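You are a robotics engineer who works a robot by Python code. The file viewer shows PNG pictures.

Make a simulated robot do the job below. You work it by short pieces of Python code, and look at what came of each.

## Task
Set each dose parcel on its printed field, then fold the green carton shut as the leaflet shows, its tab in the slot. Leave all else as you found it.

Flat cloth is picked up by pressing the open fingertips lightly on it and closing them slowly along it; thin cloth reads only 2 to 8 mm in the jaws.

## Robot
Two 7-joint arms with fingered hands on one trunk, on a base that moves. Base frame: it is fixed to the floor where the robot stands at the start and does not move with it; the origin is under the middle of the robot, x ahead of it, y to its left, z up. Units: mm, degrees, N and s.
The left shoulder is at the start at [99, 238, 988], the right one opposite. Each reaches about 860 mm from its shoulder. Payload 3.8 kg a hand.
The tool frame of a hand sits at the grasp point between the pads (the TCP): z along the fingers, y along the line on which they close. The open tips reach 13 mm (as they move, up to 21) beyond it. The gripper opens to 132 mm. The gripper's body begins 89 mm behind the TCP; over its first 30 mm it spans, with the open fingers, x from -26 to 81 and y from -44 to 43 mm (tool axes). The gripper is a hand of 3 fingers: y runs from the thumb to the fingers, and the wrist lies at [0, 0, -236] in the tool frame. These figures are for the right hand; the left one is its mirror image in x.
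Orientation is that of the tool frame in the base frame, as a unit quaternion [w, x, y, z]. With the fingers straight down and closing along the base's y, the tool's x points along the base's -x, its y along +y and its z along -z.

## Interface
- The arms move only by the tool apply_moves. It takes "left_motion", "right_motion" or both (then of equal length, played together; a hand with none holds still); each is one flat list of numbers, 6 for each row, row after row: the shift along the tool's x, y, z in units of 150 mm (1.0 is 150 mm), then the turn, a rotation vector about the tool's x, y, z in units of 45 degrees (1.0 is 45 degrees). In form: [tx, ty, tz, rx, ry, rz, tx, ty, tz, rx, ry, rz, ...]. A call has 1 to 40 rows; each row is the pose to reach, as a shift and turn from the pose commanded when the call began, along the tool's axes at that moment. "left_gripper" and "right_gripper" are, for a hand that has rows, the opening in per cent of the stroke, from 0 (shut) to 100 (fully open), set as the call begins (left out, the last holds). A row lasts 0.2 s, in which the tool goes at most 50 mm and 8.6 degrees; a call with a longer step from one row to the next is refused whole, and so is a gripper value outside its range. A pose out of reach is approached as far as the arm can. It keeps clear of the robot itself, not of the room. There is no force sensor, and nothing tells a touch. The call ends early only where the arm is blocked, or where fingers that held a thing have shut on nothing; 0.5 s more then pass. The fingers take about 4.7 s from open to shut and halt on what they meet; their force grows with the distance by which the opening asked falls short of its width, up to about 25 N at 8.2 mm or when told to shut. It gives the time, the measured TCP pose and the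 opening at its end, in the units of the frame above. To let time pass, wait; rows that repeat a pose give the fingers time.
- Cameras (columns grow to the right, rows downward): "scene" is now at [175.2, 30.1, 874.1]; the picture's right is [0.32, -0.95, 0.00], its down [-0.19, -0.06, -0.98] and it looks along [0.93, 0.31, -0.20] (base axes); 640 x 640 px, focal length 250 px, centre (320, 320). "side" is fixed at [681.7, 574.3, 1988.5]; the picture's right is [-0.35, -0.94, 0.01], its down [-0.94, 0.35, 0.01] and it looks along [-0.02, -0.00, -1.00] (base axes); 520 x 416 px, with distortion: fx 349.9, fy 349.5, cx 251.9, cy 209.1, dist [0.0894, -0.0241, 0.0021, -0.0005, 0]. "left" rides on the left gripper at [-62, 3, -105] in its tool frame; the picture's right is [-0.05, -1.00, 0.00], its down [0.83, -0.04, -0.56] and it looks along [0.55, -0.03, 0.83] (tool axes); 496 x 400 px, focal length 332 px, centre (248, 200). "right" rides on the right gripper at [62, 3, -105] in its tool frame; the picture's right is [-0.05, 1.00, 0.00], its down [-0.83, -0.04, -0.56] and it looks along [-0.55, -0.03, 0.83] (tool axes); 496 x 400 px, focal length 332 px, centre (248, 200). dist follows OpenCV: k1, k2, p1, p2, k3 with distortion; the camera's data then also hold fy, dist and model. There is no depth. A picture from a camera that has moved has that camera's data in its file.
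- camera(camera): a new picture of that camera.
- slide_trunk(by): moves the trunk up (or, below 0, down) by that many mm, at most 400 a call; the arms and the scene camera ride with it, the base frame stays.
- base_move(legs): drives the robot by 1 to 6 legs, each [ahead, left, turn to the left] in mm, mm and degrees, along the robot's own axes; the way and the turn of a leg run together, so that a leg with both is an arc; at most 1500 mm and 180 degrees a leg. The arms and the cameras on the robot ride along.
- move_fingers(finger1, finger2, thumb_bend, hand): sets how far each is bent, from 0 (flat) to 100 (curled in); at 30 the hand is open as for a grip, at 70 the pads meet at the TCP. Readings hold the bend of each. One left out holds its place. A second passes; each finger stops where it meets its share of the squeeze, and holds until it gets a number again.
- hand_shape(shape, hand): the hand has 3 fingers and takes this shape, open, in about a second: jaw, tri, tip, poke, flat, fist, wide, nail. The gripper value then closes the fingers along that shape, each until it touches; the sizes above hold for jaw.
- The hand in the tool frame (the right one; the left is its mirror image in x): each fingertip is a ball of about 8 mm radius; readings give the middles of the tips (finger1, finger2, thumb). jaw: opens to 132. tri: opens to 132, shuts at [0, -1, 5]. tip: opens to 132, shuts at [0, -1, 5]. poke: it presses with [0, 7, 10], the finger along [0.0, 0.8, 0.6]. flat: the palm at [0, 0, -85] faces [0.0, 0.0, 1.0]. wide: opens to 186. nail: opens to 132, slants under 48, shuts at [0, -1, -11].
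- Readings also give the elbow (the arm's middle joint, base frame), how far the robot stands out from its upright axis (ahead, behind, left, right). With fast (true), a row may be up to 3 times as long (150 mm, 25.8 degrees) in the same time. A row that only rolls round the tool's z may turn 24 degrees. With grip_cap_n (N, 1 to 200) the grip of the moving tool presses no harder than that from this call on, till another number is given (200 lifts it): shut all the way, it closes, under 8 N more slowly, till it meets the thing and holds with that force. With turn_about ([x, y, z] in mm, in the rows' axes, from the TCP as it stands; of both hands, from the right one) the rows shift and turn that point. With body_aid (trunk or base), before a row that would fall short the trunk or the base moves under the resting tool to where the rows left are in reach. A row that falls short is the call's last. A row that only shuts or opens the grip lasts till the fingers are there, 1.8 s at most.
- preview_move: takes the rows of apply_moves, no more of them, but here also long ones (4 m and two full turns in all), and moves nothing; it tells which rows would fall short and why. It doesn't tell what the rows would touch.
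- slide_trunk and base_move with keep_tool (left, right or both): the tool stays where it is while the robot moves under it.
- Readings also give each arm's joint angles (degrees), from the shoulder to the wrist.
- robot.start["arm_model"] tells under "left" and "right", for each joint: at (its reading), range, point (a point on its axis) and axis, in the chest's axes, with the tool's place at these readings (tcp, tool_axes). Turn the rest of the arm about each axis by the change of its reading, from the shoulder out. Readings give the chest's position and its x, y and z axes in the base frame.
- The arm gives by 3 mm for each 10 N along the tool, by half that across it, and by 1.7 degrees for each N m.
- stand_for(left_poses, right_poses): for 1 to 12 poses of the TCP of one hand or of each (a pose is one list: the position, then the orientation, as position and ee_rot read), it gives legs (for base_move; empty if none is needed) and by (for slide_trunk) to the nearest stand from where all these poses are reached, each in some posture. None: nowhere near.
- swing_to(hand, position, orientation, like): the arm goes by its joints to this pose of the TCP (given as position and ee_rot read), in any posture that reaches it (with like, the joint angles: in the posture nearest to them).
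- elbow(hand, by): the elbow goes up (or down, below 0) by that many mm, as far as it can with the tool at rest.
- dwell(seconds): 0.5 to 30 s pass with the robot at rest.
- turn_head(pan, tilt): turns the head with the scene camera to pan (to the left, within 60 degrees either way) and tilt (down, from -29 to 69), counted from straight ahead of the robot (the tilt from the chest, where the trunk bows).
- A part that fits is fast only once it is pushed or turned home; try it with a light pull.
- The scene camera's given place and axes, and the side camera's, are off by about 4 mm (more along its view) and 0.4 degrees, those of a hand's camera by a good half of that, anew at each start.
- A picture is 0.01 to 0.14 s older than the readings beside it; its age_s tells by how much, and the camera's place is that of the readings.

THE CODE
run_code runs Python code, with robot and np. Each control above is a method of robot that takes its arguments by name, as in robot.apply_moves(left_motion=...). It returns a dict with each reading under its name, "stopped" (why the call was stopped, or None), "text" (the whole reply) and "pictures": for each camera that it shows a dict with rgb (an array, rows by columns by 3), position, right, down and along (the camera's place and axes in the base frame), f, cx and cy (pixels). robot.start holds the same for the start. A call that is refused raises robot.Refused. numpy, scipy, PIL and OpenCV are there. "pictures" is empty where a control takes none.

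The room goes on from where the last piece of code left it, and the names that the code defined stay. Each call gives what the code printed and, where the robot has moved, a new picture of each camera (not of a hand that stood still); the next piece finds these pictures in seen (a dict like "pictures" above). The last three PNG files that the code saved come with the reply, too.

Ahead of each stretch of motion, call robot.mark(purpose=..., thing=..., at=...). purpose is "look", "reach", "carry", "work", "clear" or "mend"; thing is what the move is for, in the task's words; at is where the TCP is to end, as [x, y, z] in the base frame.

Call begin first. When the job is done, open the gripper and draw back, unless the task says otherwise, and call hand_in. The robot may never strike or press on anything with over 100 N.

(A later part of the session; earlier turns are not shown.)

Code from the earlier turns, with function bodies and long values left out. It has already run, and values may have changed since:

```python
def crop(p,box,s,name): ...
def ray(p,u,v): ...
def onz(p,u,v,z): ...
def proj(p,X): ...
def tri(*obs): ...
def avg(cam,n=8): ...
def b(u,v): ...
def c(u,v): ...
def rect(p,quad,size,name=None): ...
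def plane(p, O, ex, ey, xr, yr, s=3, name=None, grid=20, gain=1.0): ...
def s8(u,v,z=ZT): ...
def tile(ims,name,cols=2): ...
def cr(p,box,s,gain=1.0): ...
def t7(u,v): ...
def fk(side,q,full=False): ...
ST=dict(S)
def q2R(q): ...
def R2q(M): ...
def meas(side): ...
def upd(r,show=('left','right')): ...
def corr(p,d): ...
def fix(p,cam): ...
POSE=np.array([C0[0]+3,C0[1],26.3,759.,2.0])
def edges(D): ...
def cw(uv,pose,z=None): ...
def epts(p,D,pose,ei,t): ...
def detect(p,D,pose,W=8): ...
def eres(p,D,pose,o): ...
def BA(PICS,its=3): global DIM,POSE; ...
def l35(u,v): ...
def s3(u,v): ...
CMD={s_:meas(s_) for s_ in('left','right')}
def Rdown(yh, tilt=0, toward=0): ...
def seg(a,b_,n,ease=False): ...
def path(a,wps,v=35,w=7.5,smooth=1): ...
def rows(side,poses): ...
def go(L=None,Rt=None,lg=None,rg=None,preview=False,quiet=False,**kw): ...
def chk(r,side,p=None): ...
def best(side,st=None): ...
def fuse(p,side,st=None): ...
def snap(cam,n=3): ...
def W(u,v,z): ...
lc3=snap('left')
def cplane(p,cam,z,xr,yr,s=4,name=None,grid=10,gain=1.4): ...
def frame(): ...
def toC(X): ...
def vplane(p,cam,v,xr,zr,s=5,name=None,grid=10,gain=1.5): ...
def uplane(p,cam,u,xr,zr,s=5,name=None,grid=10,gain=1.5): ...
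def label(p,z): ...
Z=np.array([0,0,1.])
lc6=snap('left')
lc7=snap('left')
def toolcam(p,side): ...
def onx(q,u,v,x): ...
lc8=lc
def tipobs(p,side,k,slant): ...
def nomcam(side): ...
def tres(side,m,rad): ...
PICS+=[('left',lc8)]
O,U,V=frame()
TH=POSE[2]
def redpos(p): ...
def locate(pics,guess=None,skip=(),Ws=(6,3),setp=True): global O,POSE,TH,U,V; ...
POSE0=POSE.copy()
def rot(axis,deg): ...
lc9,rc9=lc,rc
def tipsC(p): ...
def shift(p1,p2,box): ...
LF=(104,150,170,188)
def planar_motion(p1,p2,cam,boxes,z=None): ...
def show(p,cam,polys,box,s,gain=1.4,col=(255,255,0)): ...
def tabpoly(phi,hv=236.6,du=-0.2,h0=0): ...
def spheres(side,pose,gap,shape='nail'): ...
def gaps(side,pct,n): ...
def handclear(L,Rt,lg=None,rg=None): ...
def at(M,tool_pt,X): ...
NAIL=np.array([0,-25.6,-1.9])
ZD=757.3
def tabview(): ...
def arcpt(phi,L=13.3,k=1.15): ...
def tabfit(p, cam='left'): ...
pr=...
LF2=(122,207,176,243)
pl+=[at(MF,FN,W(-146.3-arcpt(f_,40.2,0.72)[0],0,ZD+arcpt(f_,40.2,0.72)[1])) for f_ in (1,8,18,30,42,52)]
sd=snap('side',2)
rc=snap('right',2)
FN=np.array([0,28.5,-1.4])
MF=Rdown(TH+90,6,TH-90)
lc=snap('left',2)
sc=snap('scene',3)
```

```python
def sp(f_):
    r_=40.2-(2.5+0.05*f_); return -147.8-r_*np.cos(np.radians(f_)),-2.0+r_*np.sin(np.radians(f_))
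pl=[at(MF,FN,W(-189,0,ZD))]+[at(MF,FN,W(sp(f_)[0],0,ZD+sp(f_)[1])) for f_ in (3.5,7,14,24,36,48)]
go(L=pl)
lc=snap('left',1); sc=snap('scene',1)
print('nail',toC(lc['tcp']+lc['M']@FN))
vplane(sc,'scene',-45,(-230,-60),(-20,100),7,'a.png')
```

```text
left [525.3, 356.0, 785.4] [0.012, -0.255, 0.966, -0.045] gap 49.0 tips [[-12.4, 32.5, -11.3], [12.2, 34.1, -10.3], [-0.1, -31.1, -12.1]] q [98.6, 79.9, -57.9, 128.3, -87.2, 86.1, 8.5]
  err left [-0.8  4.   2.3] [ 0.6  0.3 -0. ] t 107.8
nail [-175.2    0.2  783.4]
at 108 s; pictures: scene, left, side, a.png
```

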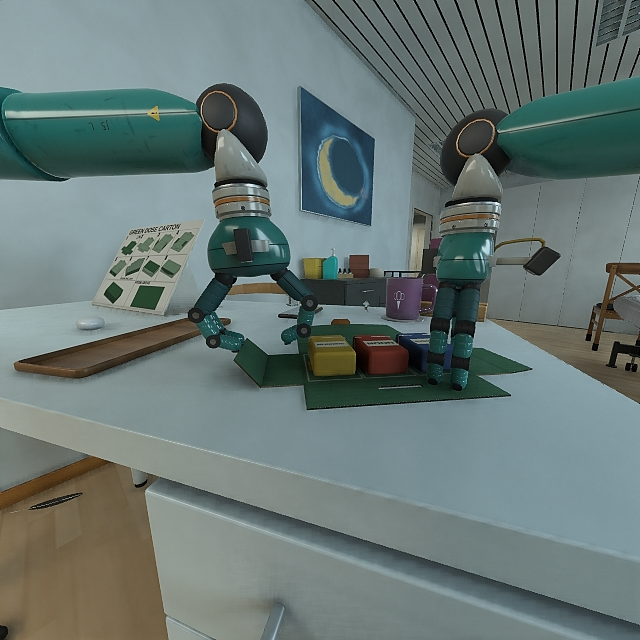

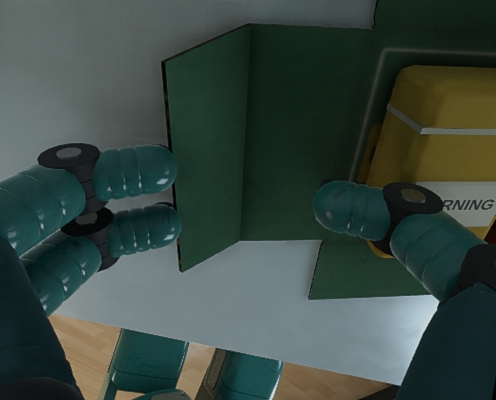

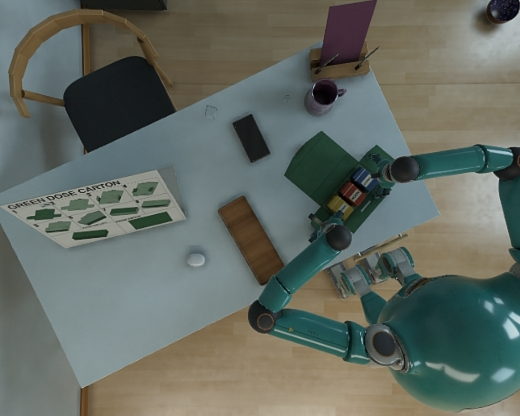

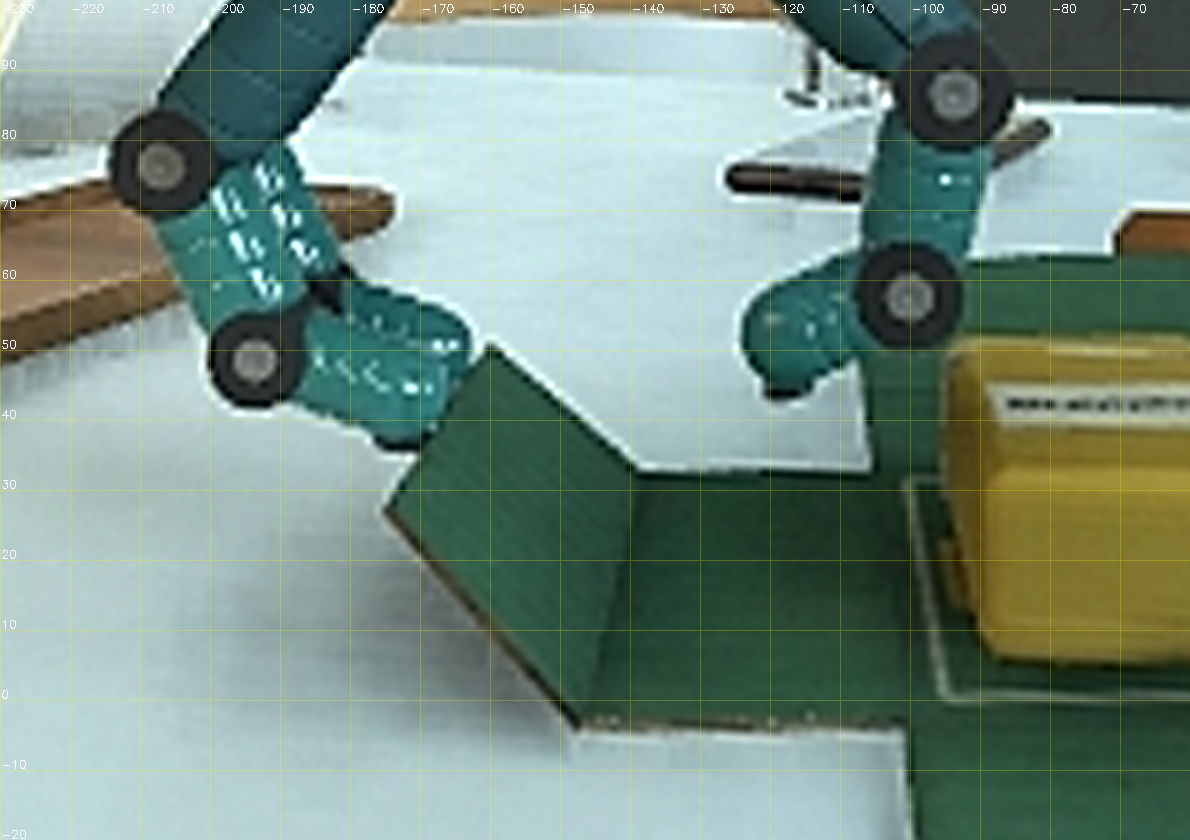

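```python
go(L=[at(MF,FN,W(u_,0,ZD+h_)) for u_,h_ in ((-179,29),(-190,27),(-194,14),(-190,3))])
lc=snap('left',1); sc=snap('scene',2); sd=snap('side',2); locate([('side',sd),('scene',sc)],skip=(7,9,11))
print('nail',toC(lc['tcp']+lc['M']@FN),ST['chest position'])
def sidepoly(sg,w,d):
    w=np.radians(w); d=w+np.radians(d); a=np.array([101.3,-1.0]); b_=a+45.2*np.array([np.cos(w),np.sin(w)]); c_=b_+40.2*np.array([np.cos(d),np.sin(d)])
    P_=lambda p,v:(sg*p[0],v,p[1])
    return [P_(a,-50.2),P_(b_,-50.2),P_(c_,-42.3),P_(c_,42.3),P_(b_,50.2),P_(a,50.2),P_(b_,50.2),P_(b_,-50.2)]
tile([vplane(sc,'scene',-45,(-210,-80),(-20,70),5),show(sc,'scene',[sidepoly(-1,0,22)],(200,310,330,400),5)],'a.png')
```

```text
left [517.6, 366.5, 761.3] [0.013, -0.255, 0.966, -0.051] gap 43.3 tips [[-12.4, 29.6, -11.0], [11.7, 29.6, -11.0], [0.5, -31.9, -11.8]] q [94.1, 82.5, -58.3, 130.0, -90.0, 82.3, 6.9]
  err left [ 0.7 -1.7 -0.6] [-0.1  0.  -0. ] t 109.8
pose [596.67, 227.54, 29.53] n [165, 123] rms 0.15
nail [-188.3   -0.1  759.8] [158.8, 139.3, 1000.8]
at 110 s; pictures: scene, left, side, a.png
```

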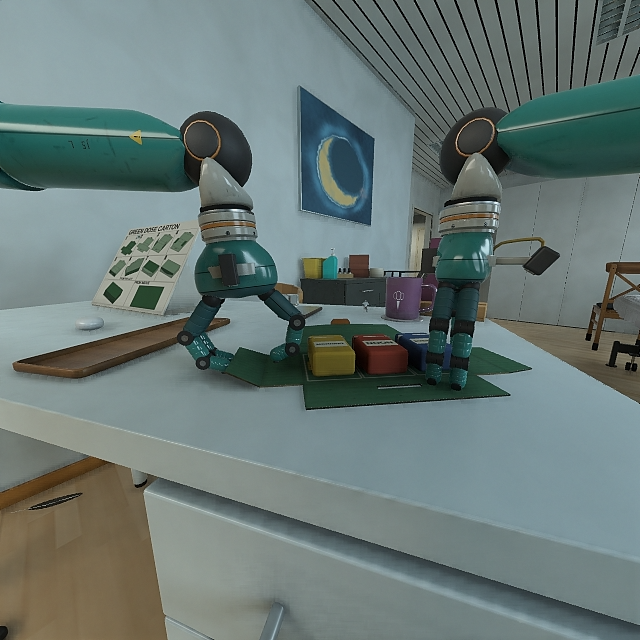

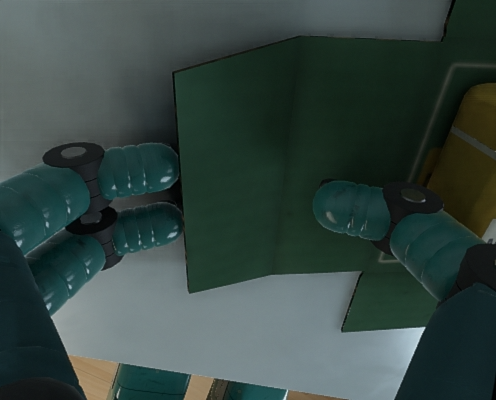

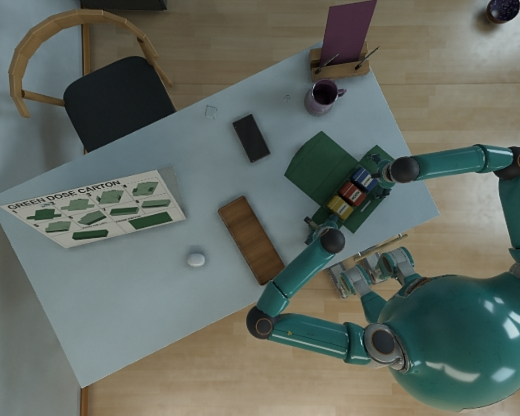

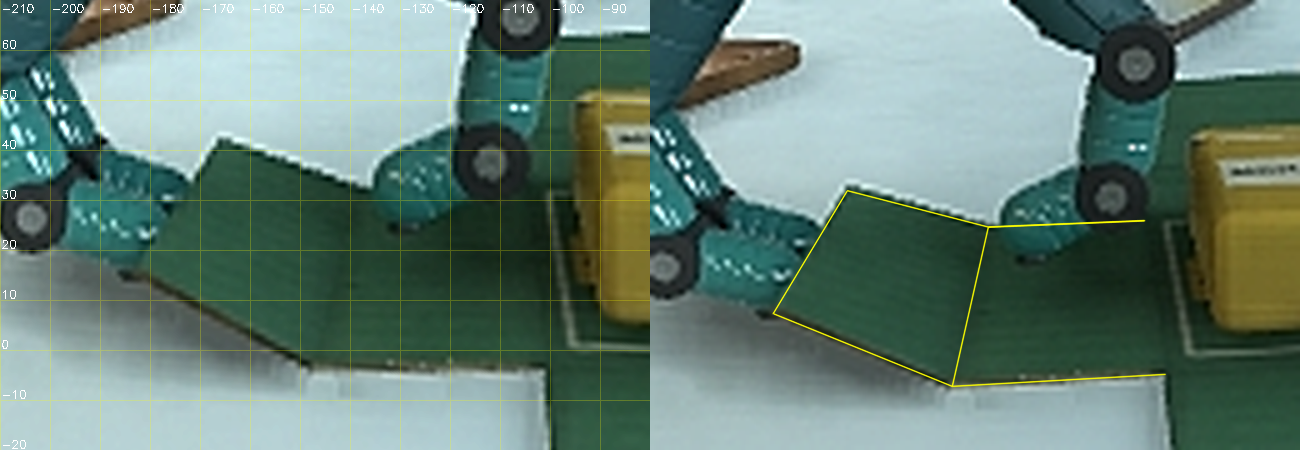

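```python
FB=np.array([0,30,-11.]); ZTAB=757.8
def lb(r_,h_,t): return at(Rdown(TH+90,t,TH-90),FB,W(-101.3-r_,0,ZTAB+h_))
pl=[lb(*a) for a in ((86,12,12),(78,13.5,18),(66,19,24),(53,25.5,25),(40,31.5,25),(26,36,25),(13,38,25),(3,38,25),(-4,37,25))]
handclear(pl,None)
robot.mark(purpose='work',thing='carton left side wall',at=list(pl[-1][0]))
go(L=pl)
lc=snap('left',1); sc=snap('scene',1); print(toC(lc['tcp']+lc['M']@FB))
tile([vplane(sc,'scene',-48,(-160,-30),(-10,110),5),show(sc,'scene',[sidepoly(-1,110,24)],(250,270,380,400),5)],'a.png')
```

```text
0:141(thpT/f2pT) z2,-6 1:139(thmT/f2m) z4,-6 2:132(thmT/f2pT) z9,-6 3:121(thmT/f2pT) z16,-6 4:110(thmT/f2pT) z22,-6 5:98(thmT/f2pT) z26,-6 6:87(thmT/f2pT) z28,-6 7:79(thmT/f2pT) z28,-6 8:73(thmT/f2pT) z27,-6
left [566.0, 284.4, 796.0] [0.053, -0.248, 0.944, -0.211] gap 43.3 tips [[-11.9, 31.1, -11.1], [12.1, 30.2, -10.3], [0.5, -31.9, -11.8]] q [93.6, 77.1, -53.2, 127.4, -92.6, 69.2, 9.1]
  err left [ 1.6 -0.1 -1.5] [-0.2  0.2 -0.1] t 112.2
[-95.8   0.9 793.3]
at 112 s; pictures: scene, left, side, a.png
```

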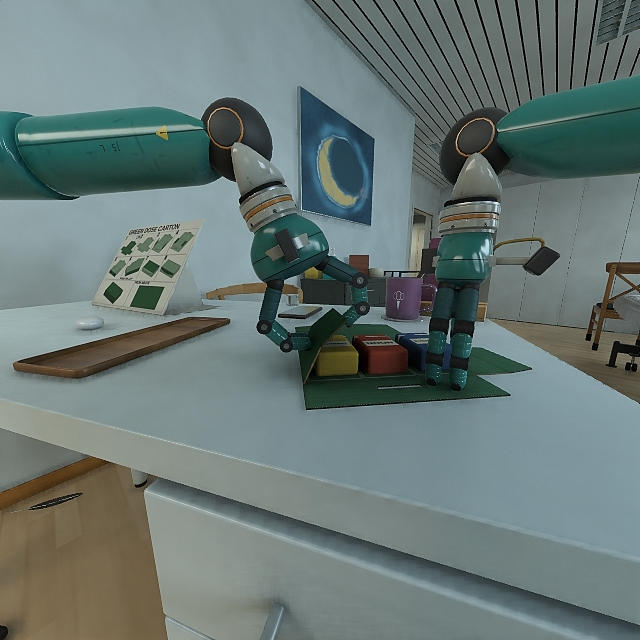

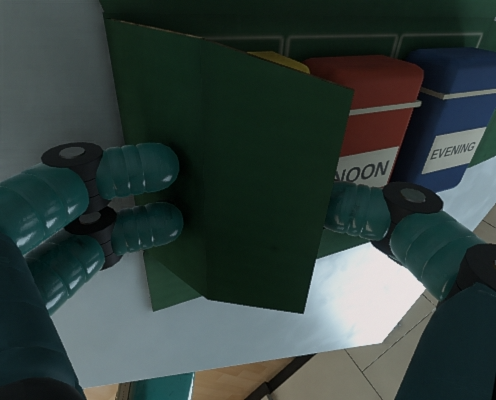

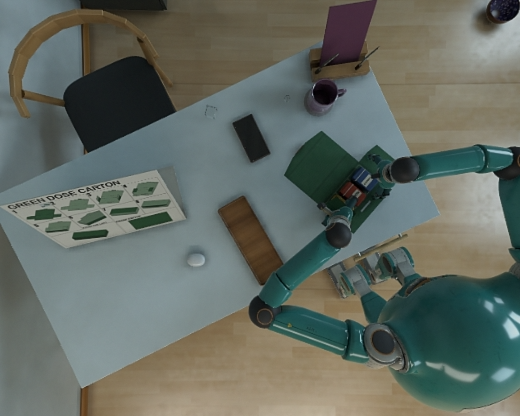

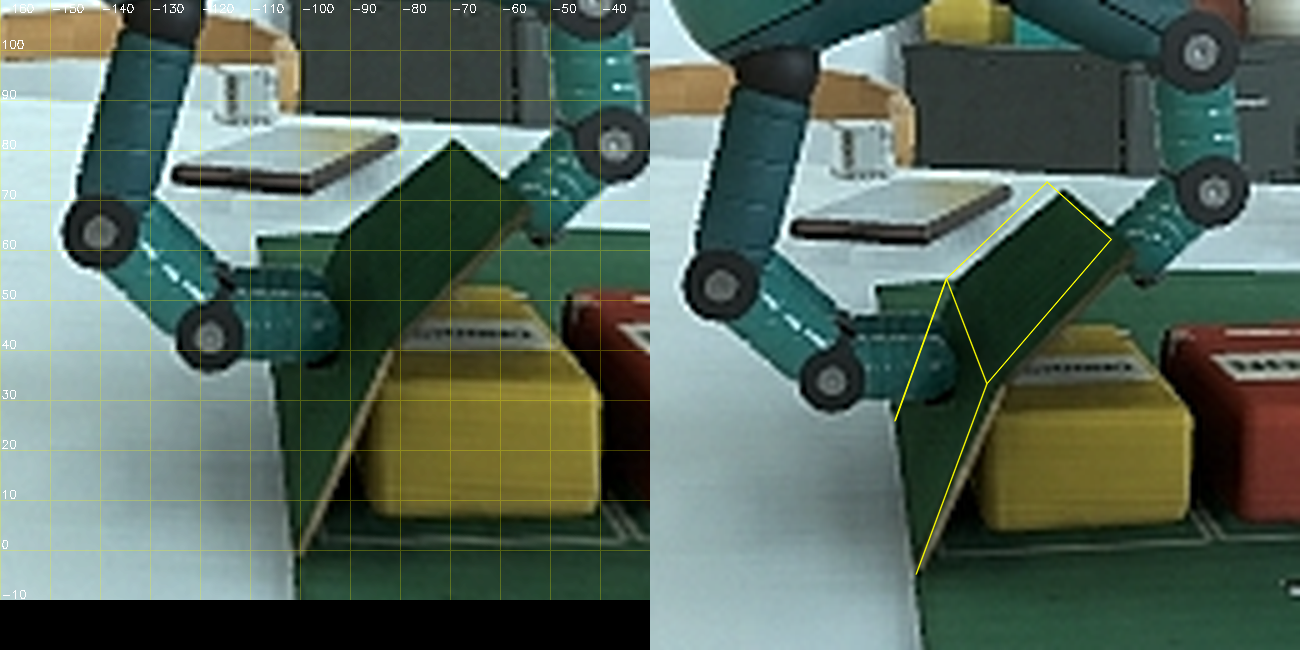

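```python
go(L=[CMD['left']]*8+[lb(*a) for a in ((5,38,25),(17,38,25),(26,38,25),(31,37,25))])
lc=snap('left',1); sc=snap('scene',1); print(toC(lc['tcp']+lc['M']@FB))
tile([vplane(sc,'scene',-48,(-160,-30),(-10,110),5),show(sc,'scene',[sidepoly(-1,80,22)],(250,270,380,400),5)],'a.png')
```

```text
left [548.4, 314.6, 797.3] [0.053, -0.247, 0.944, -0.212] gap 43.3 tips [[-11.6, 31.2, -9.8], [12.1, 30.2, -10.3], [0.5, -31.9, -11.8]] q [91.3, 85.3, -52.6, 130.9, -88.8, 65.2, 5.1]
  err left [ 1.2 -0.3 -0.2] [-0.3  0.1 -0.3] t 115.0
[-131.     1.   795.2]
at 115 s; pictures: scene, left, side, a.png
```

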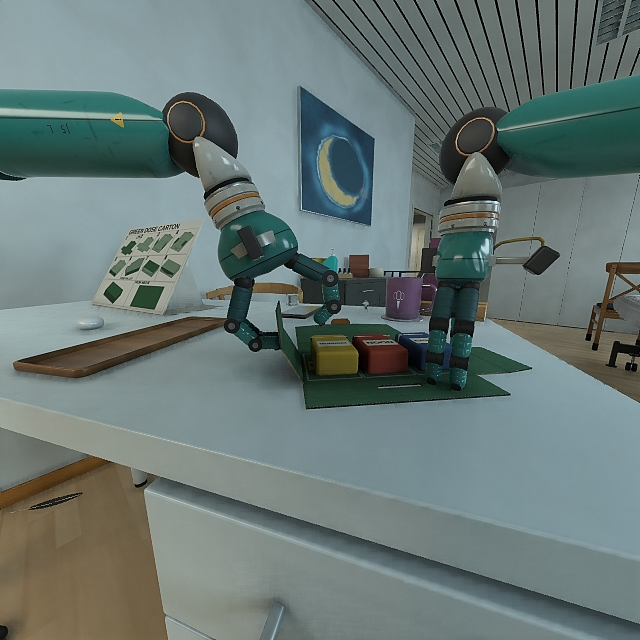

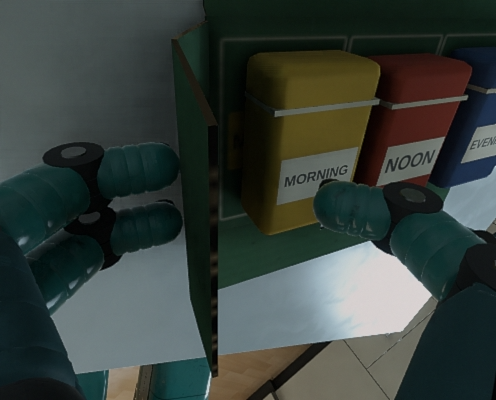

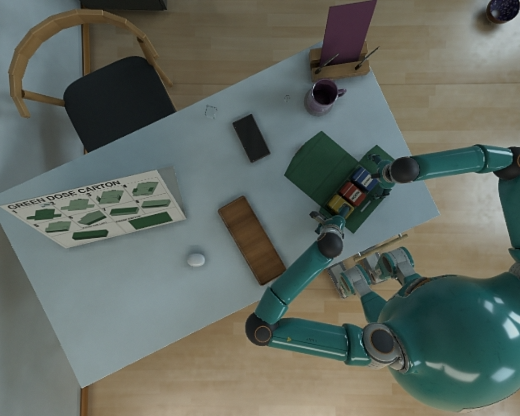

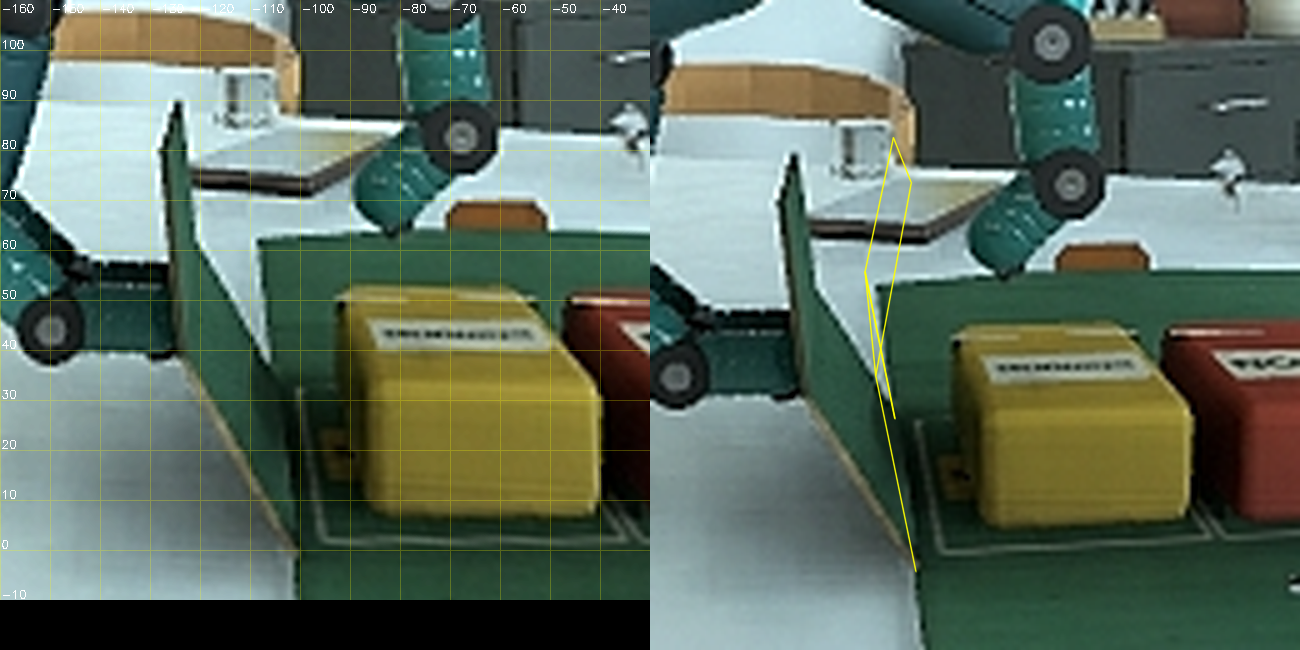

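```python
def prof(p,cam,ur,vr,pose,along='v',z=758.8):
    th=np.radians(pose[2]); U_=np.array([np.sin(th),-np.cos(th),0]); V_=np.array([np.cos(th),np.sin(th),0])
    im=plane(fix(p,cam),[pose[0],pose[1],z],U_,V_,ur,vr,5,None,0).astype(float)[...,1]
    return (np.arange(vr[1],vr[0],-.2),im.mean(1)) if along=='v' else (np.arange(ur[0],ur[1],.2),im.mean(0))
from scipy.ndimage import gaussian_filter1d as gf
from scipy.signal import find_peaks
def dips(x,y):
    d=gf(y,25)-gf(y,5); k,_=find_peaks(d,height=0.5,prominence=0.8); return [(round(float(x[i]),1),round(float(d[i]),1)) for i in k]
print('lc7',dips(*prof(lc7,'left',(-35,-5),(40,225),POSE0,z=760.5)))
print('lc8',dips(*prof(lc8,'left',(-60,60),(44,165),POSE0,z=760.5)))
print('rc1',dips(*prof(PICS[5][1],'right',(40,90),(-95,222),POSE0,z=760.5)))
print('rc1 u',dips(*prof(PICS[5][1],'right',(90,183),(-35,35),POSE0,'u',z=760.5)))
Psave=POSE.copy(); POSE=POSE0.copy()
tile([cplane(lc6,'left',760.5,(-40,130),(-110,-30),7,grid=5),cplane(lc3,'left',760.5,(-130,40),(-110,-30),7,grid=5)],'a.png',1)
POSE=Psave
```

```text
lc7 [(205.8, 3.1), (193.8, 0.5), (186.6, 0.8), (179.0, 0.9), (171.2, 0.8), (163.6, 0.6), (155.8, 0.7), (148.2, 0.9), (140.6, 0.5), (133.0, 0.6), (125.4, 0.8), (118.0, 0.9), (100.6, 3.2), (73.6, 0.7), (51.0, 3.1)]
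lc8 [(155.0, 1.0), (147.4, 1.0), (139.8, 1.0), (132.2, 0.9), (124.4, 0.9), (116.8, 1.1), (99.2, 4.0), (72.6, 0.9), (50.2, 3.7)]
rc1 [(204.2, 4.0), (192.8, 0.6), (185.2, 0.8), (177.6, 1.1), (170.0, 0.8), (162.4, 1.0), (154.6, 0.9), (147.2, 0.9), (139.4, 0.9), (131.6, 1.0), (124.0, 1.0), (116.4, 1.0), (98.4, 4.3), (79.6, 0.9), (71.8, 0.9), (49.0, 8.9), (39.4, 7.4), (26.4, 1.1), (5.2, 16.5), (-7.2, 16.3), (-27.0, 0.7), (-41.8, 9.2), (-49.0, 7.8), (-75.4, 0.8), (-83.0, 0.9), (-90.6, 0.8)]
rc1 u [(101.0, 11.3), (149.2, 4.6)]
at 115 s; pictures: a.png
```

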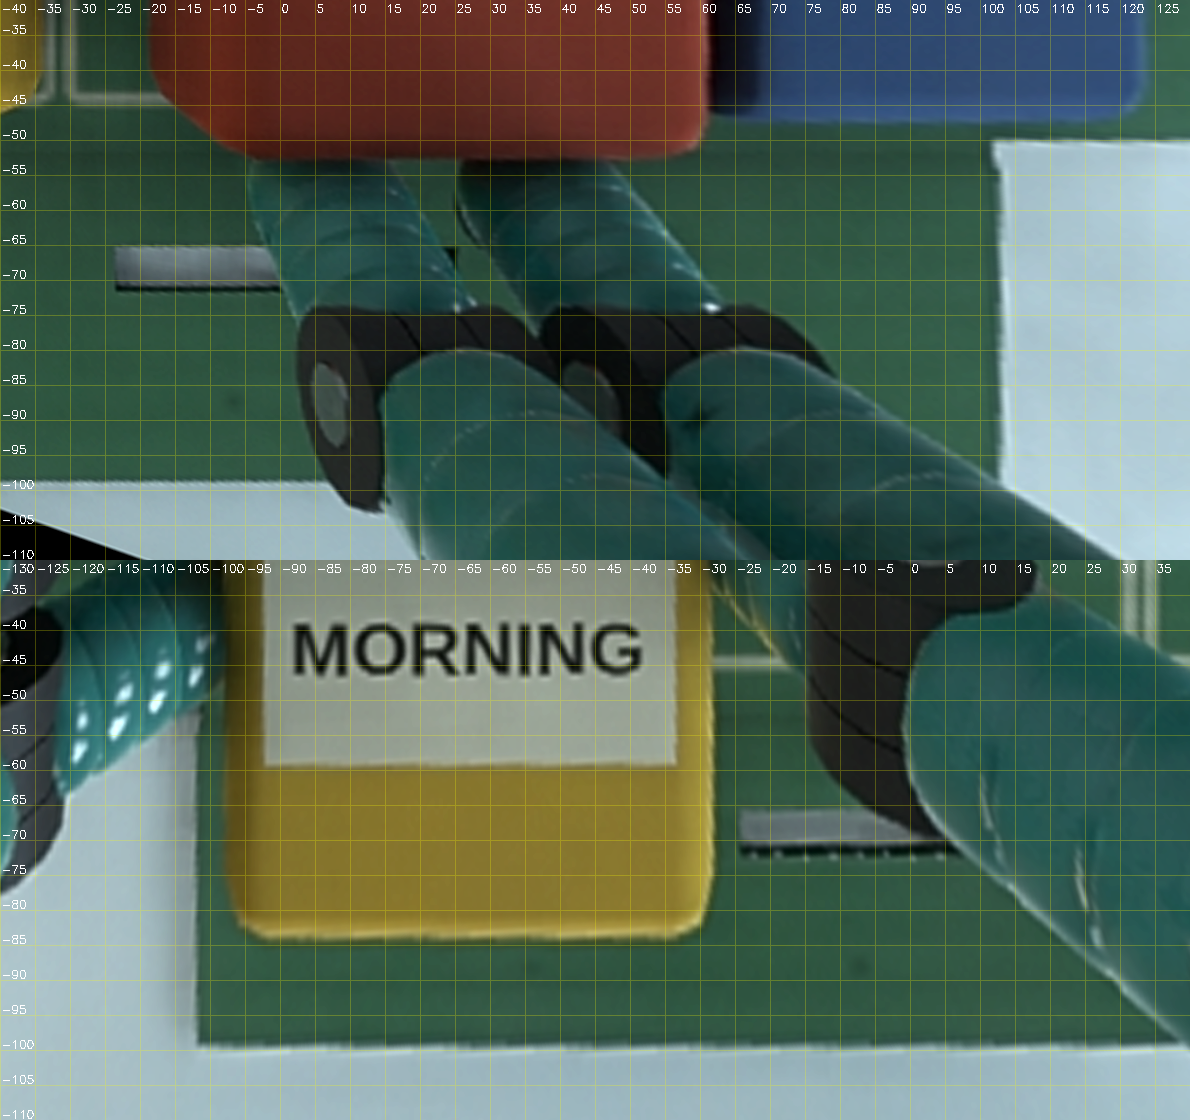

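```python
def sidepoly(sg,w,d):
    w=np.radians(w); d=w+np.radians(d); a=np.array([101.5,-1.2]); b_=a+47*np.array([np.cos(w),np.sin(w)]); c_=b_+38.3*np.array([np.cos(d),np.sin(d)])
    P_=lambda p,v:(sg*p[0],v,p[1])
    return [P_(a,-50.2),P_(b_,-50.2),P_(c_,-42.3),P_(c_,42.3),P_(b_,50.2),P_(a,50.2),P_(b_,50.2),P_(b_,-50.2)]
pL,M0=CMD['left']; MV=Rdown(TH+90); hl=W(-55,80,752.5)
pl=path(CMD['left'],[(pL-5*U+8*V+2*Z,M0,10),(pL-5*U+88*V+2*Z,Rdown(TH+90,18,TH-90),22),(hl+22*Z+6*V,MV,16),(hl+6*Z,MV,9),(hl,MV,3)])
pR,M0=CMD['right']; MT=Rdown(TH+90,5,TH+90); ZR=ZD+1
pr=path(CMD['right'],[(pR+20*Z,M0,12),(pR+52*Z+8*U,M0,20),(*at(MT,NAIL,W(193,15,ZR+42)),9),(*at(MT,NAIL,W(193,15,ZR+8)),8),(*at(MT,NAIL,W(193,15,ZR-2)),3.5)])
handclear(pl,pr,rg=33); go(L=pl,Rt=pr,preview=True)
robot.mark(purpose='reach',thing='carton right side wall',at=list(pr[-1][0]))
go(L=pl,Rt=pr,rg=33,grip_cap_n=200)
rc=snap('right',2); lc=snap('left',1); sc=snap('scene',2); sd=snap('side',2); locate([('side',sd),('scene',sc)],skip=(5,7,9,11,13))
print('nail',toC(rc['tcp']+rc['M']@NAIL),'holder',toC(lc['tcp']),shift(rc9,rc,(100,183,140,207)),shift(rc9,rc,(365,142,403,162)))
tile([cplane(rc,'right',POSE[3],(125,215),(-30,60),7,grid=5),show(sc,'scene',[sidepoly(-1,60,22)],(250,270,380,400),5)],'a.png')
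```

```text
0:110(thmT/f2pT) z29,4 1:120(thmT/f2pT) z30,15 2:135(thm/f2pT) z31,30 3:150(thpT/f2pT) z32,41 4:154(thpT/f2pT) z32,44 5:145(thpT/f2pT) z30,41 6:131(thpT/f2m) z26,39 7:117(thpT/f2mT) z22,37 8:105(thpT/f2mT) z18,34 9:101(thpT/f2mT) z10,32 10:101(thpT/f2mT) z4,30 11:104(thpT/f2mT) z-1,28 12:107(thpT/f2mT) z-4,34 13:107(thpT/f2m) z-4,35 14:105(thpT/f2pT) z-4,28 15:103(thpT/f2pT) z-4,22 16:101(thpT/f2pT) z-4,15 17:100(thpT/f2pT) z-4,9 18:99(thpT/f2pT) z-4,5 19:98(thpT/f2pT) z-4,1 20:98(thpT/f2pT) z-4,-2
21 rows: every row is in reach
left fingertips at the last pose, as now bent (base frame): [[635.0, 347.0, 762.0], [614.0, 335.0, 762.0], [655.0, 286.0, 764.0]]
right fingertips at the last pose, as now bent (base frame): [[648.0, 144.0, 757.0], [669.0, 155.0, 757.0], [727.0, 29.0, 746.0]]
left [641.8, 315.6, 756.0] [0.0, -0.252, 0.968, 0.002] gap 44.0 tips [[-12.4, 29.7, -10.0], [11.7, 30.4, -10.8], [0.5, -31.9, -11.8]] q [106.7, 58.6, -66.1, 97.3, -92.7, 92.4, -1.7]
right [694.1, 89.5, 756.8] [-0.009, -0.255, 0.966, 0.042] gap 41.9 tips [[11.2, 29.8, -11.7], [-12.1, 29.4, -10.3], [-0.1, -31.1, -11.0]] q [110.2, 47.9, -67.0, 81.4, 89.6, -90.3, -58.5]
  err left [2.6 0.8 3.5] [ 0.2  0.1 -0.3] t 119.6
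  err right [1.9 0.2 0.2] [ 0.  -0.2  0. ] t 119.6
pose [596.73, 227.29, 29.52] n [167, 106] rms 0.15
nail [193.1  16.2 756.8] holder [-54.2  81.9 756.8] [6.6, -4.89] [-0.14, -3.83]
at 120 s; pictures: scene, right, left, side, a.png
```

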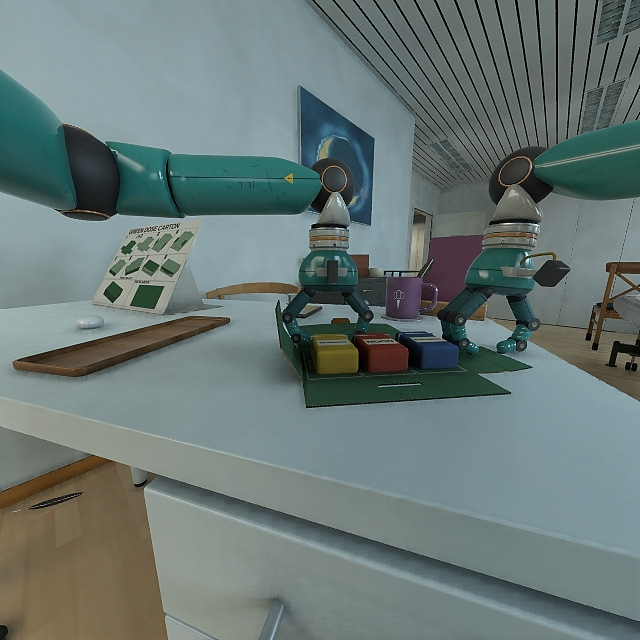

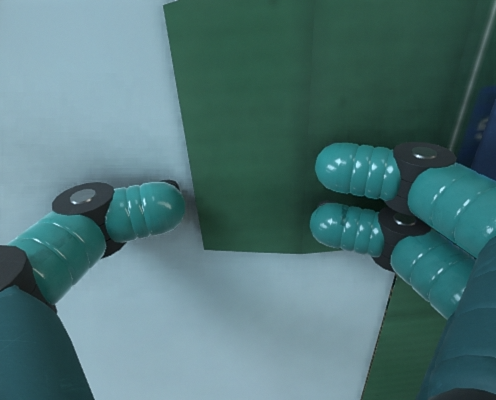

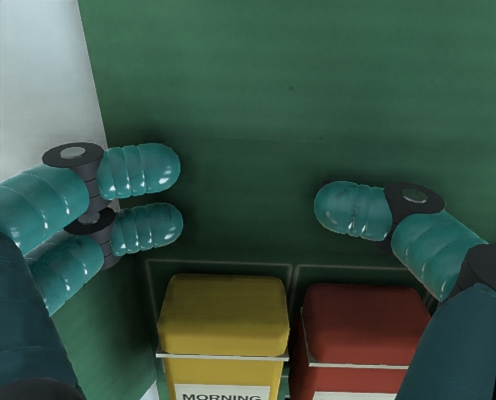

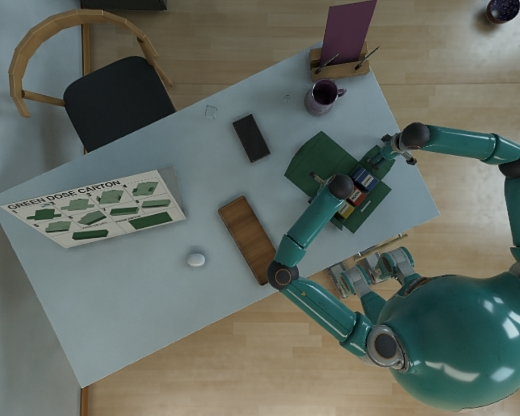

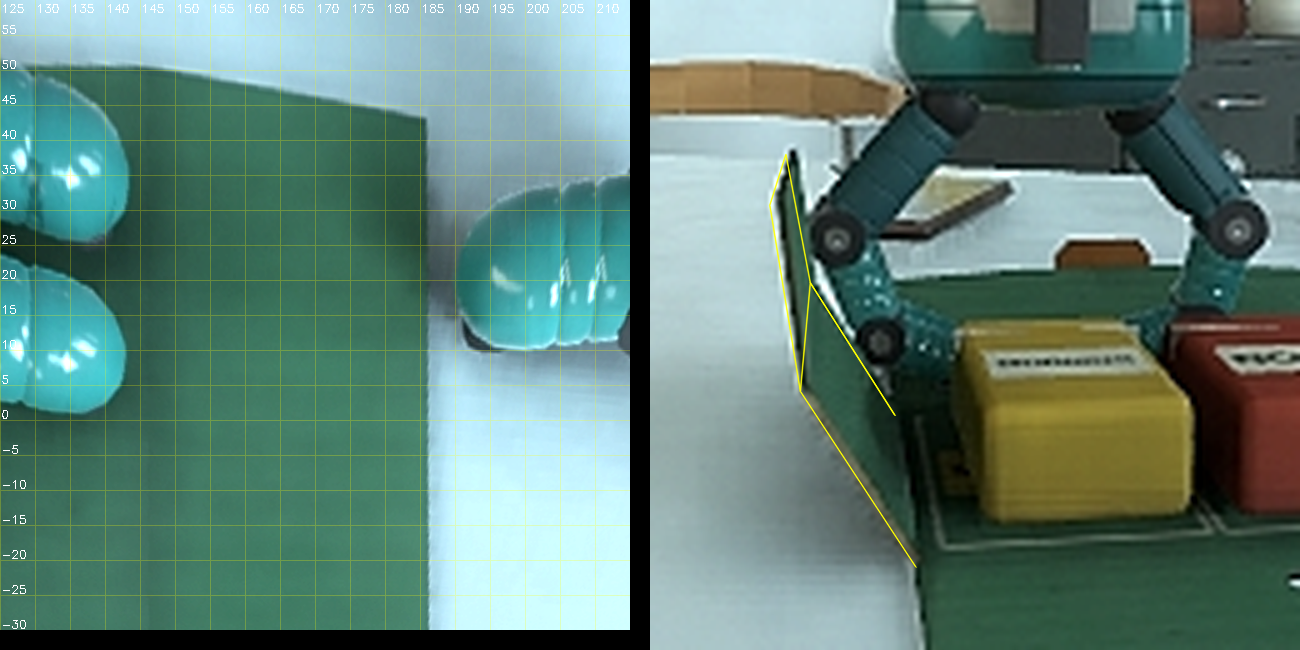

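```python
robot.mark(purpose='work',thing='carton right side wall',at=list(W(70,0,797)))
def sp(f_):
    r_=38.3-(3.2+0.045*f_); return 149.7+r_*np.cos(np.radians(f_)),-1.0+r_*np.sin(np.radians(f_))
pr=[at(MT,NAIL,W(u_,15,ZR+h_)) for u_,h_ in ((191,-3.5),(188,-3.5),(185.3,-3))]+[at(MT,NAIL,W(sp(f_)[0],15,ZR+sp(f_)[1])) for f_ in (1,6,14,24,36,48)]
go(Rt=pr,grip_cap_n=4)
rc=snap('right',1); sc=snap('scene',1); print('nail',toC(rc['tcp']+rc['M']@NAIL))
tile([show(sc,'scene',[sidepoly(1,0,45)],(430,280,560,400),6)],'a.png',1)
```

```text
right [682.9, 103.3, 782.5] [-0.01, -0.252, 0.967, 0.04] gap 46.1 tips [[11.2, 29.8, -11.7], [-12.1, 29.4, -10.3], [-0.8, -35.3, -11.2]] q [112.6, 47.0, -65.9, 82.6, 90.7, -93.1, -55.2]
  err right [ 1.1 -4.3  0.4] [-0.2 -0.2 -0.3] t 121.8
nail [177.4  13.8 782.2]
at 122 s; pictures: scene, right, left, side, a.png
```

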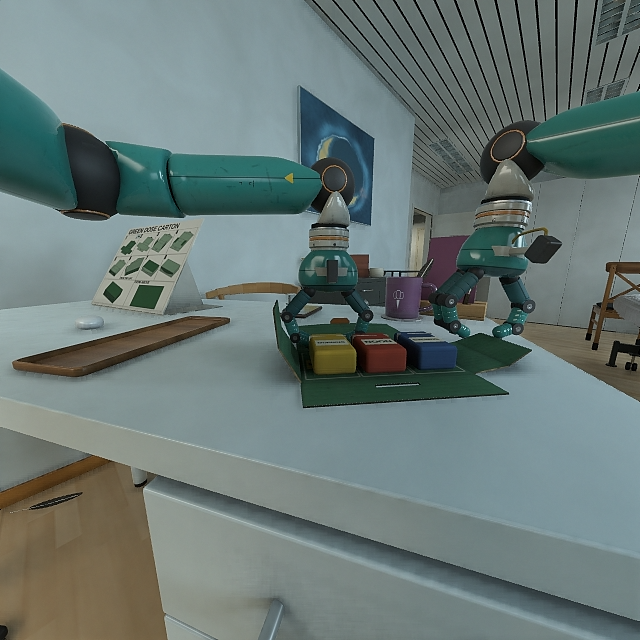

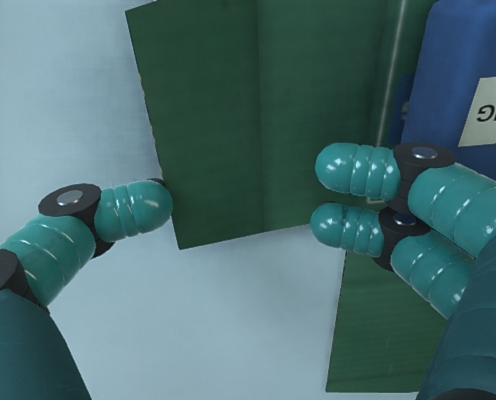

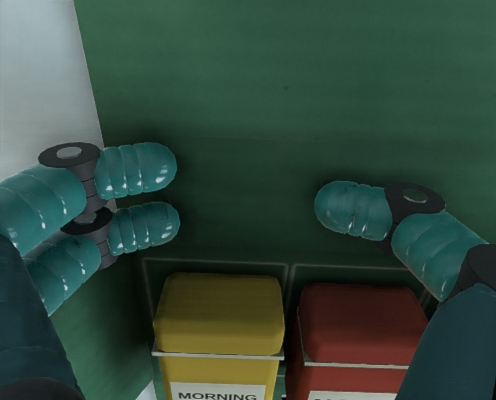

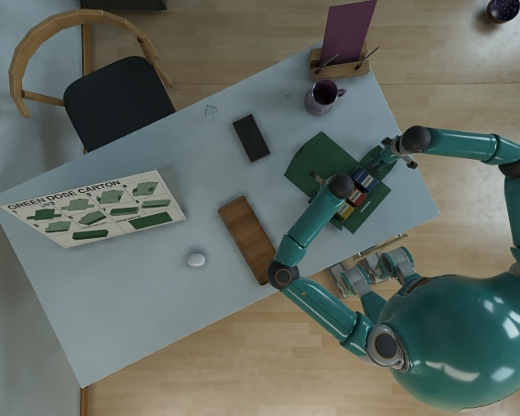

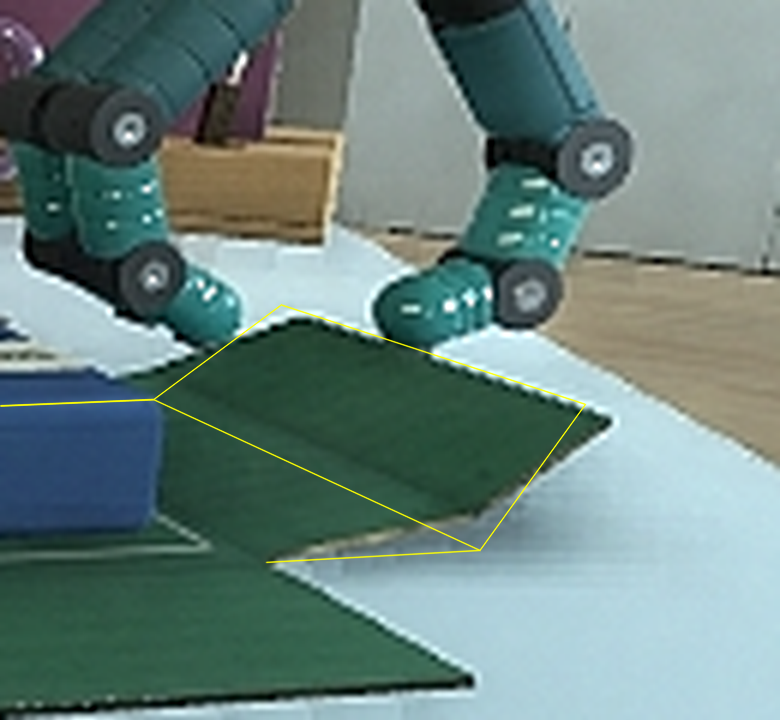

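```python
p0=CMD['right'][0]
go(Rt=[(p0-3.5*U+1*Z,MT),(p0-6.5*U+2*Z,MT)])
rc=snap('right',1); sc=snap('scene',1); sd=snap('side',2); locate([('side',sd),('scene',sc)],skip=range(4,14)); print('nail',toC(rc['tcp']+rc['M']@NAIL))
tile([show(sc,'scene',[sidepoly(1,0,45)],(430,280,560,400),6)],'a.png',1)
```

```text
right [678.1, 112.0, 782.2] [-0.011, -0.255, 0.966, 0.043] gap 42.2 tips [[11.2, 29.8, -11.7], [-12.1, 29.4, -10.3], [-0.3, -30.2, -12.5]] q [112.7, 46.2, -65.7, 83.2, 90.9, -93.0, -54.2]
  err right [-0.5 -1.2 -1.9] [0.1 0.  0. ] t 122.7
pose [594.78, 229.3, 29.09] n [135, 82] rms 0.11
nail [168.6  16.  782.3]
at 123 s; pictures: scene, right, left, side, a.png
```

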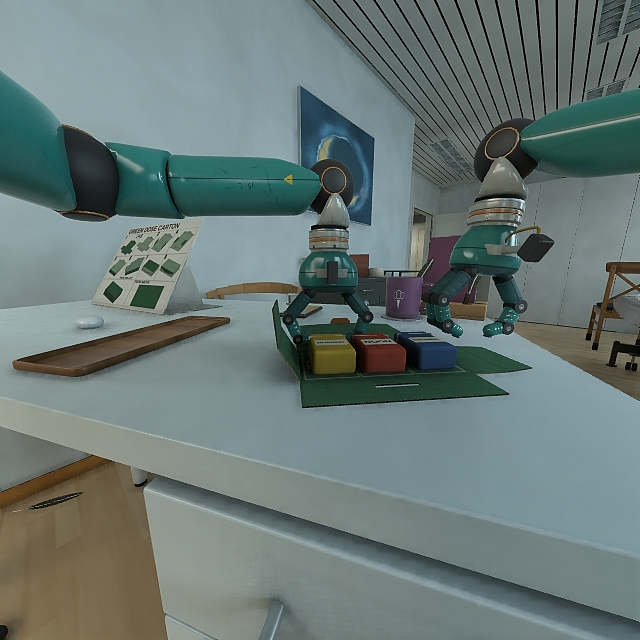

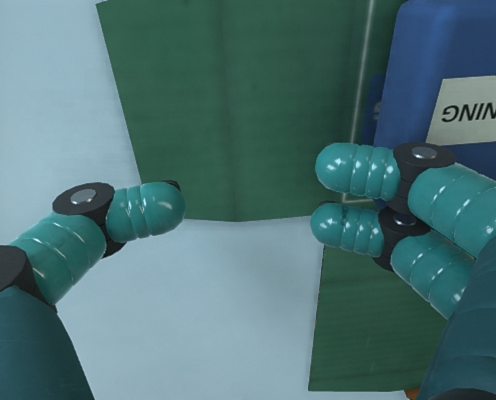

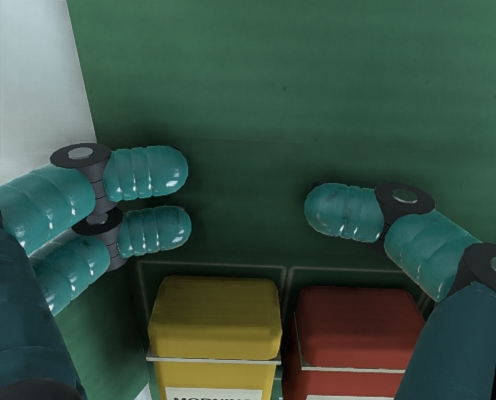

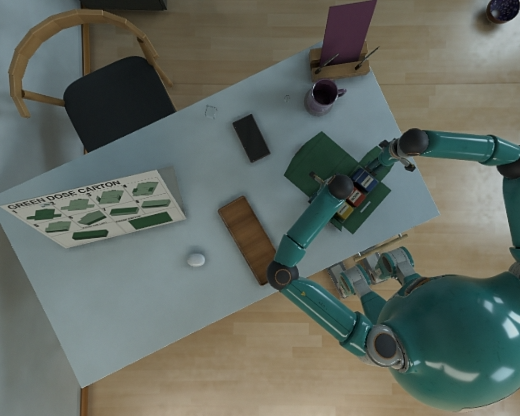

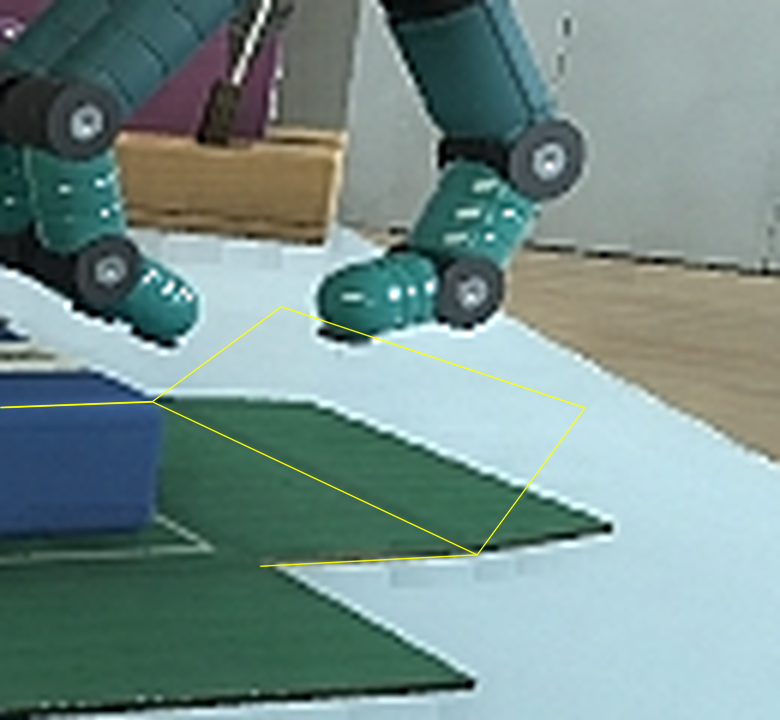

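```python
ZR=757.2; MT=Rdown(TH+90,5,TH+90)
robot.mark(purpose='mend',thing='carton right side wall',at=list(at(MT,NAIL,W(172,10,ZR+24))[0]))
pr=path(CMD['right'],[(*at(MT,NAIL,W(194,10,ZR+12)),11),(*at(MT,NAIL,W(193,10,ZR+0.6)),4)])
go(Rt=pr)
rc=snap('right',1); sc=snap('scene',1); print('nail',toC(rc['tcp']+rc['M']@NAIL),ST['left_fingertips'],ST['left_position'])
tile([cplane(rc,'right',POSE[3]+3,(125,215),(-35,55),7,grid=5),show(sc,'scene',[],(470,320,560,400),7)],'a.png')
```

```text
right [684.9, 88.4, 757.4] [-0.01, -0.251, 0.967, 0.043] gap 42.2 tips [[11.2, 29.8, -11.7], [-12.1, 29.4, -10.3], [-0.3, -30.2, -12.5]] q [109.2, 48.8, -65.9, 84.0, 89.2, -90.9, -56.5]
  err right [ 0.   0.5 -0.7] [ 0.1 -0.1  0. ] t 124.3
nail [193.1   9.3 757.1] [[-11.6, 28.8, -11.6], [12.2, 27.6, -11.9], [0.3, -29.2, -12.9]] [640.6, 312.9, 754.8]
at 124 s; pictures: scene, right, side, a.png
```

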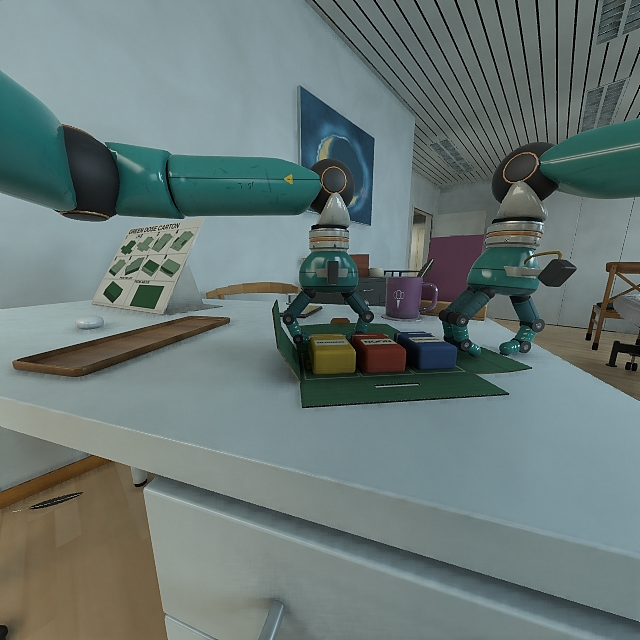

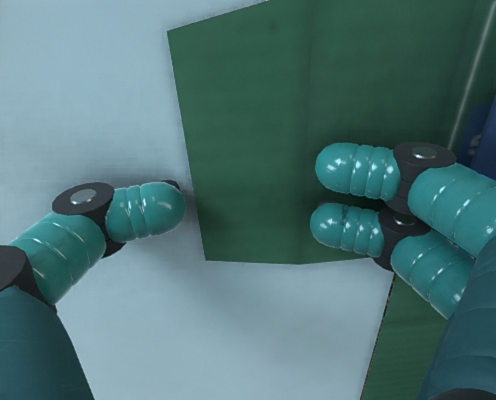

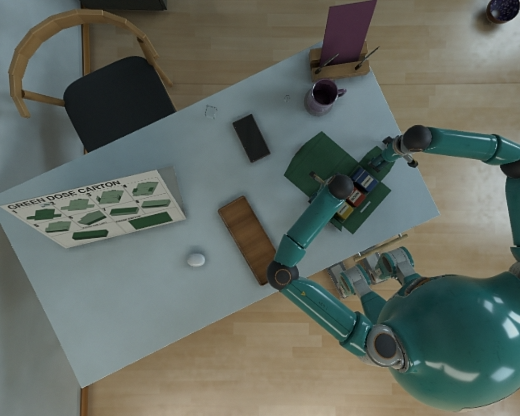

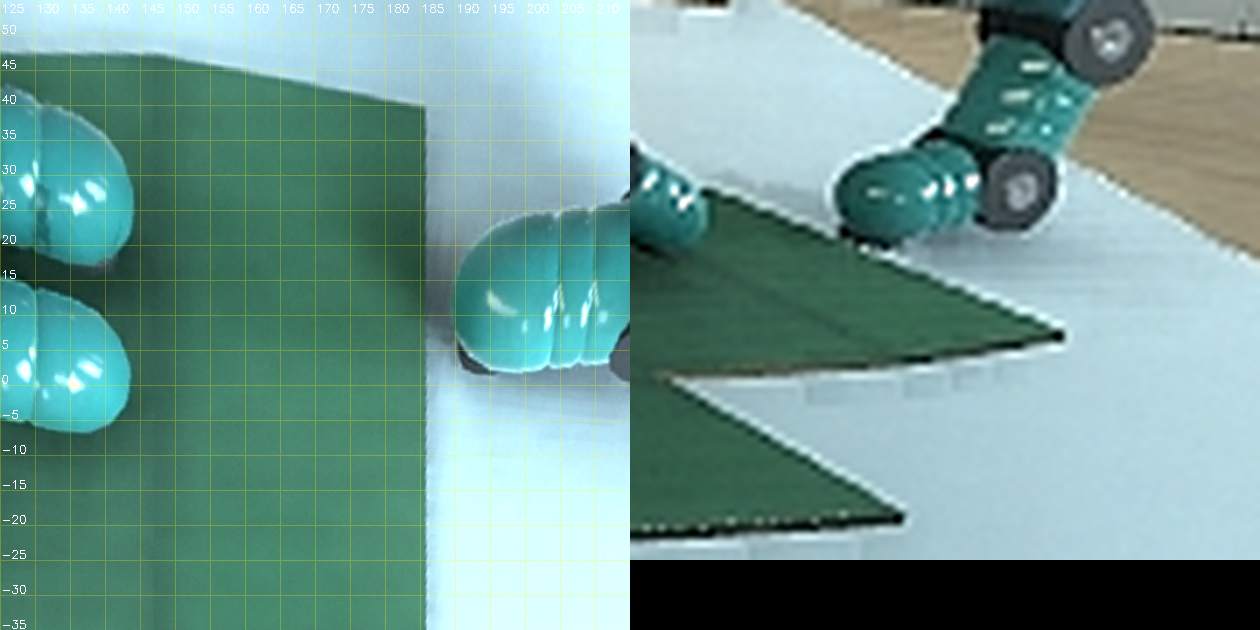

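```python
def sp(f_):
    r_=38.3-(2.5+0.05*f_); return 148.0+r_*np.cos(np.radians(f_)),-2.5+r_*np.sin(np.radians(f_))
pr=[at(MT,NAIL,W(u_,10,ZR+h_)) for u_,h_ in ((191,-1),(187,-1),(184.5,-0.6))]+[at(MT,NAIL,W(sp(f_)[0],10,ZR+sp(f_)[1])) for f_ in (6,14,24,36,49)]
go(Rt=pr,grip_cap_n=5)
rc=snap('right',1); sc=snap('scene',1); print('nail',toC(rc['tcp']+rc['M']@NAIL))
tile([show(sc,'scene',[sidepoly(1,0,45)],(430,280,560,400),6)],'a.png',1)
```

```text
right [676.3, 104.4, 779.5] [-0.011, -0.248, 0.968, 0.039] gap 46.2 tips [[11.2, 29.8, -11.7], [-12.1, 29.4, -10.3], [-0.2, -33.5, -11.3]] q [112.6, 47.6, -66.5, 84.7, 91.1, -92.4, -53.3]
  err right [ 2.7 -3.7 -0.7] [-0.4 -0.1 -0.3] t 126.4
nail [174.9  10.3 779.5]
at 126 s; pictures: scene, right, side, a.png
```

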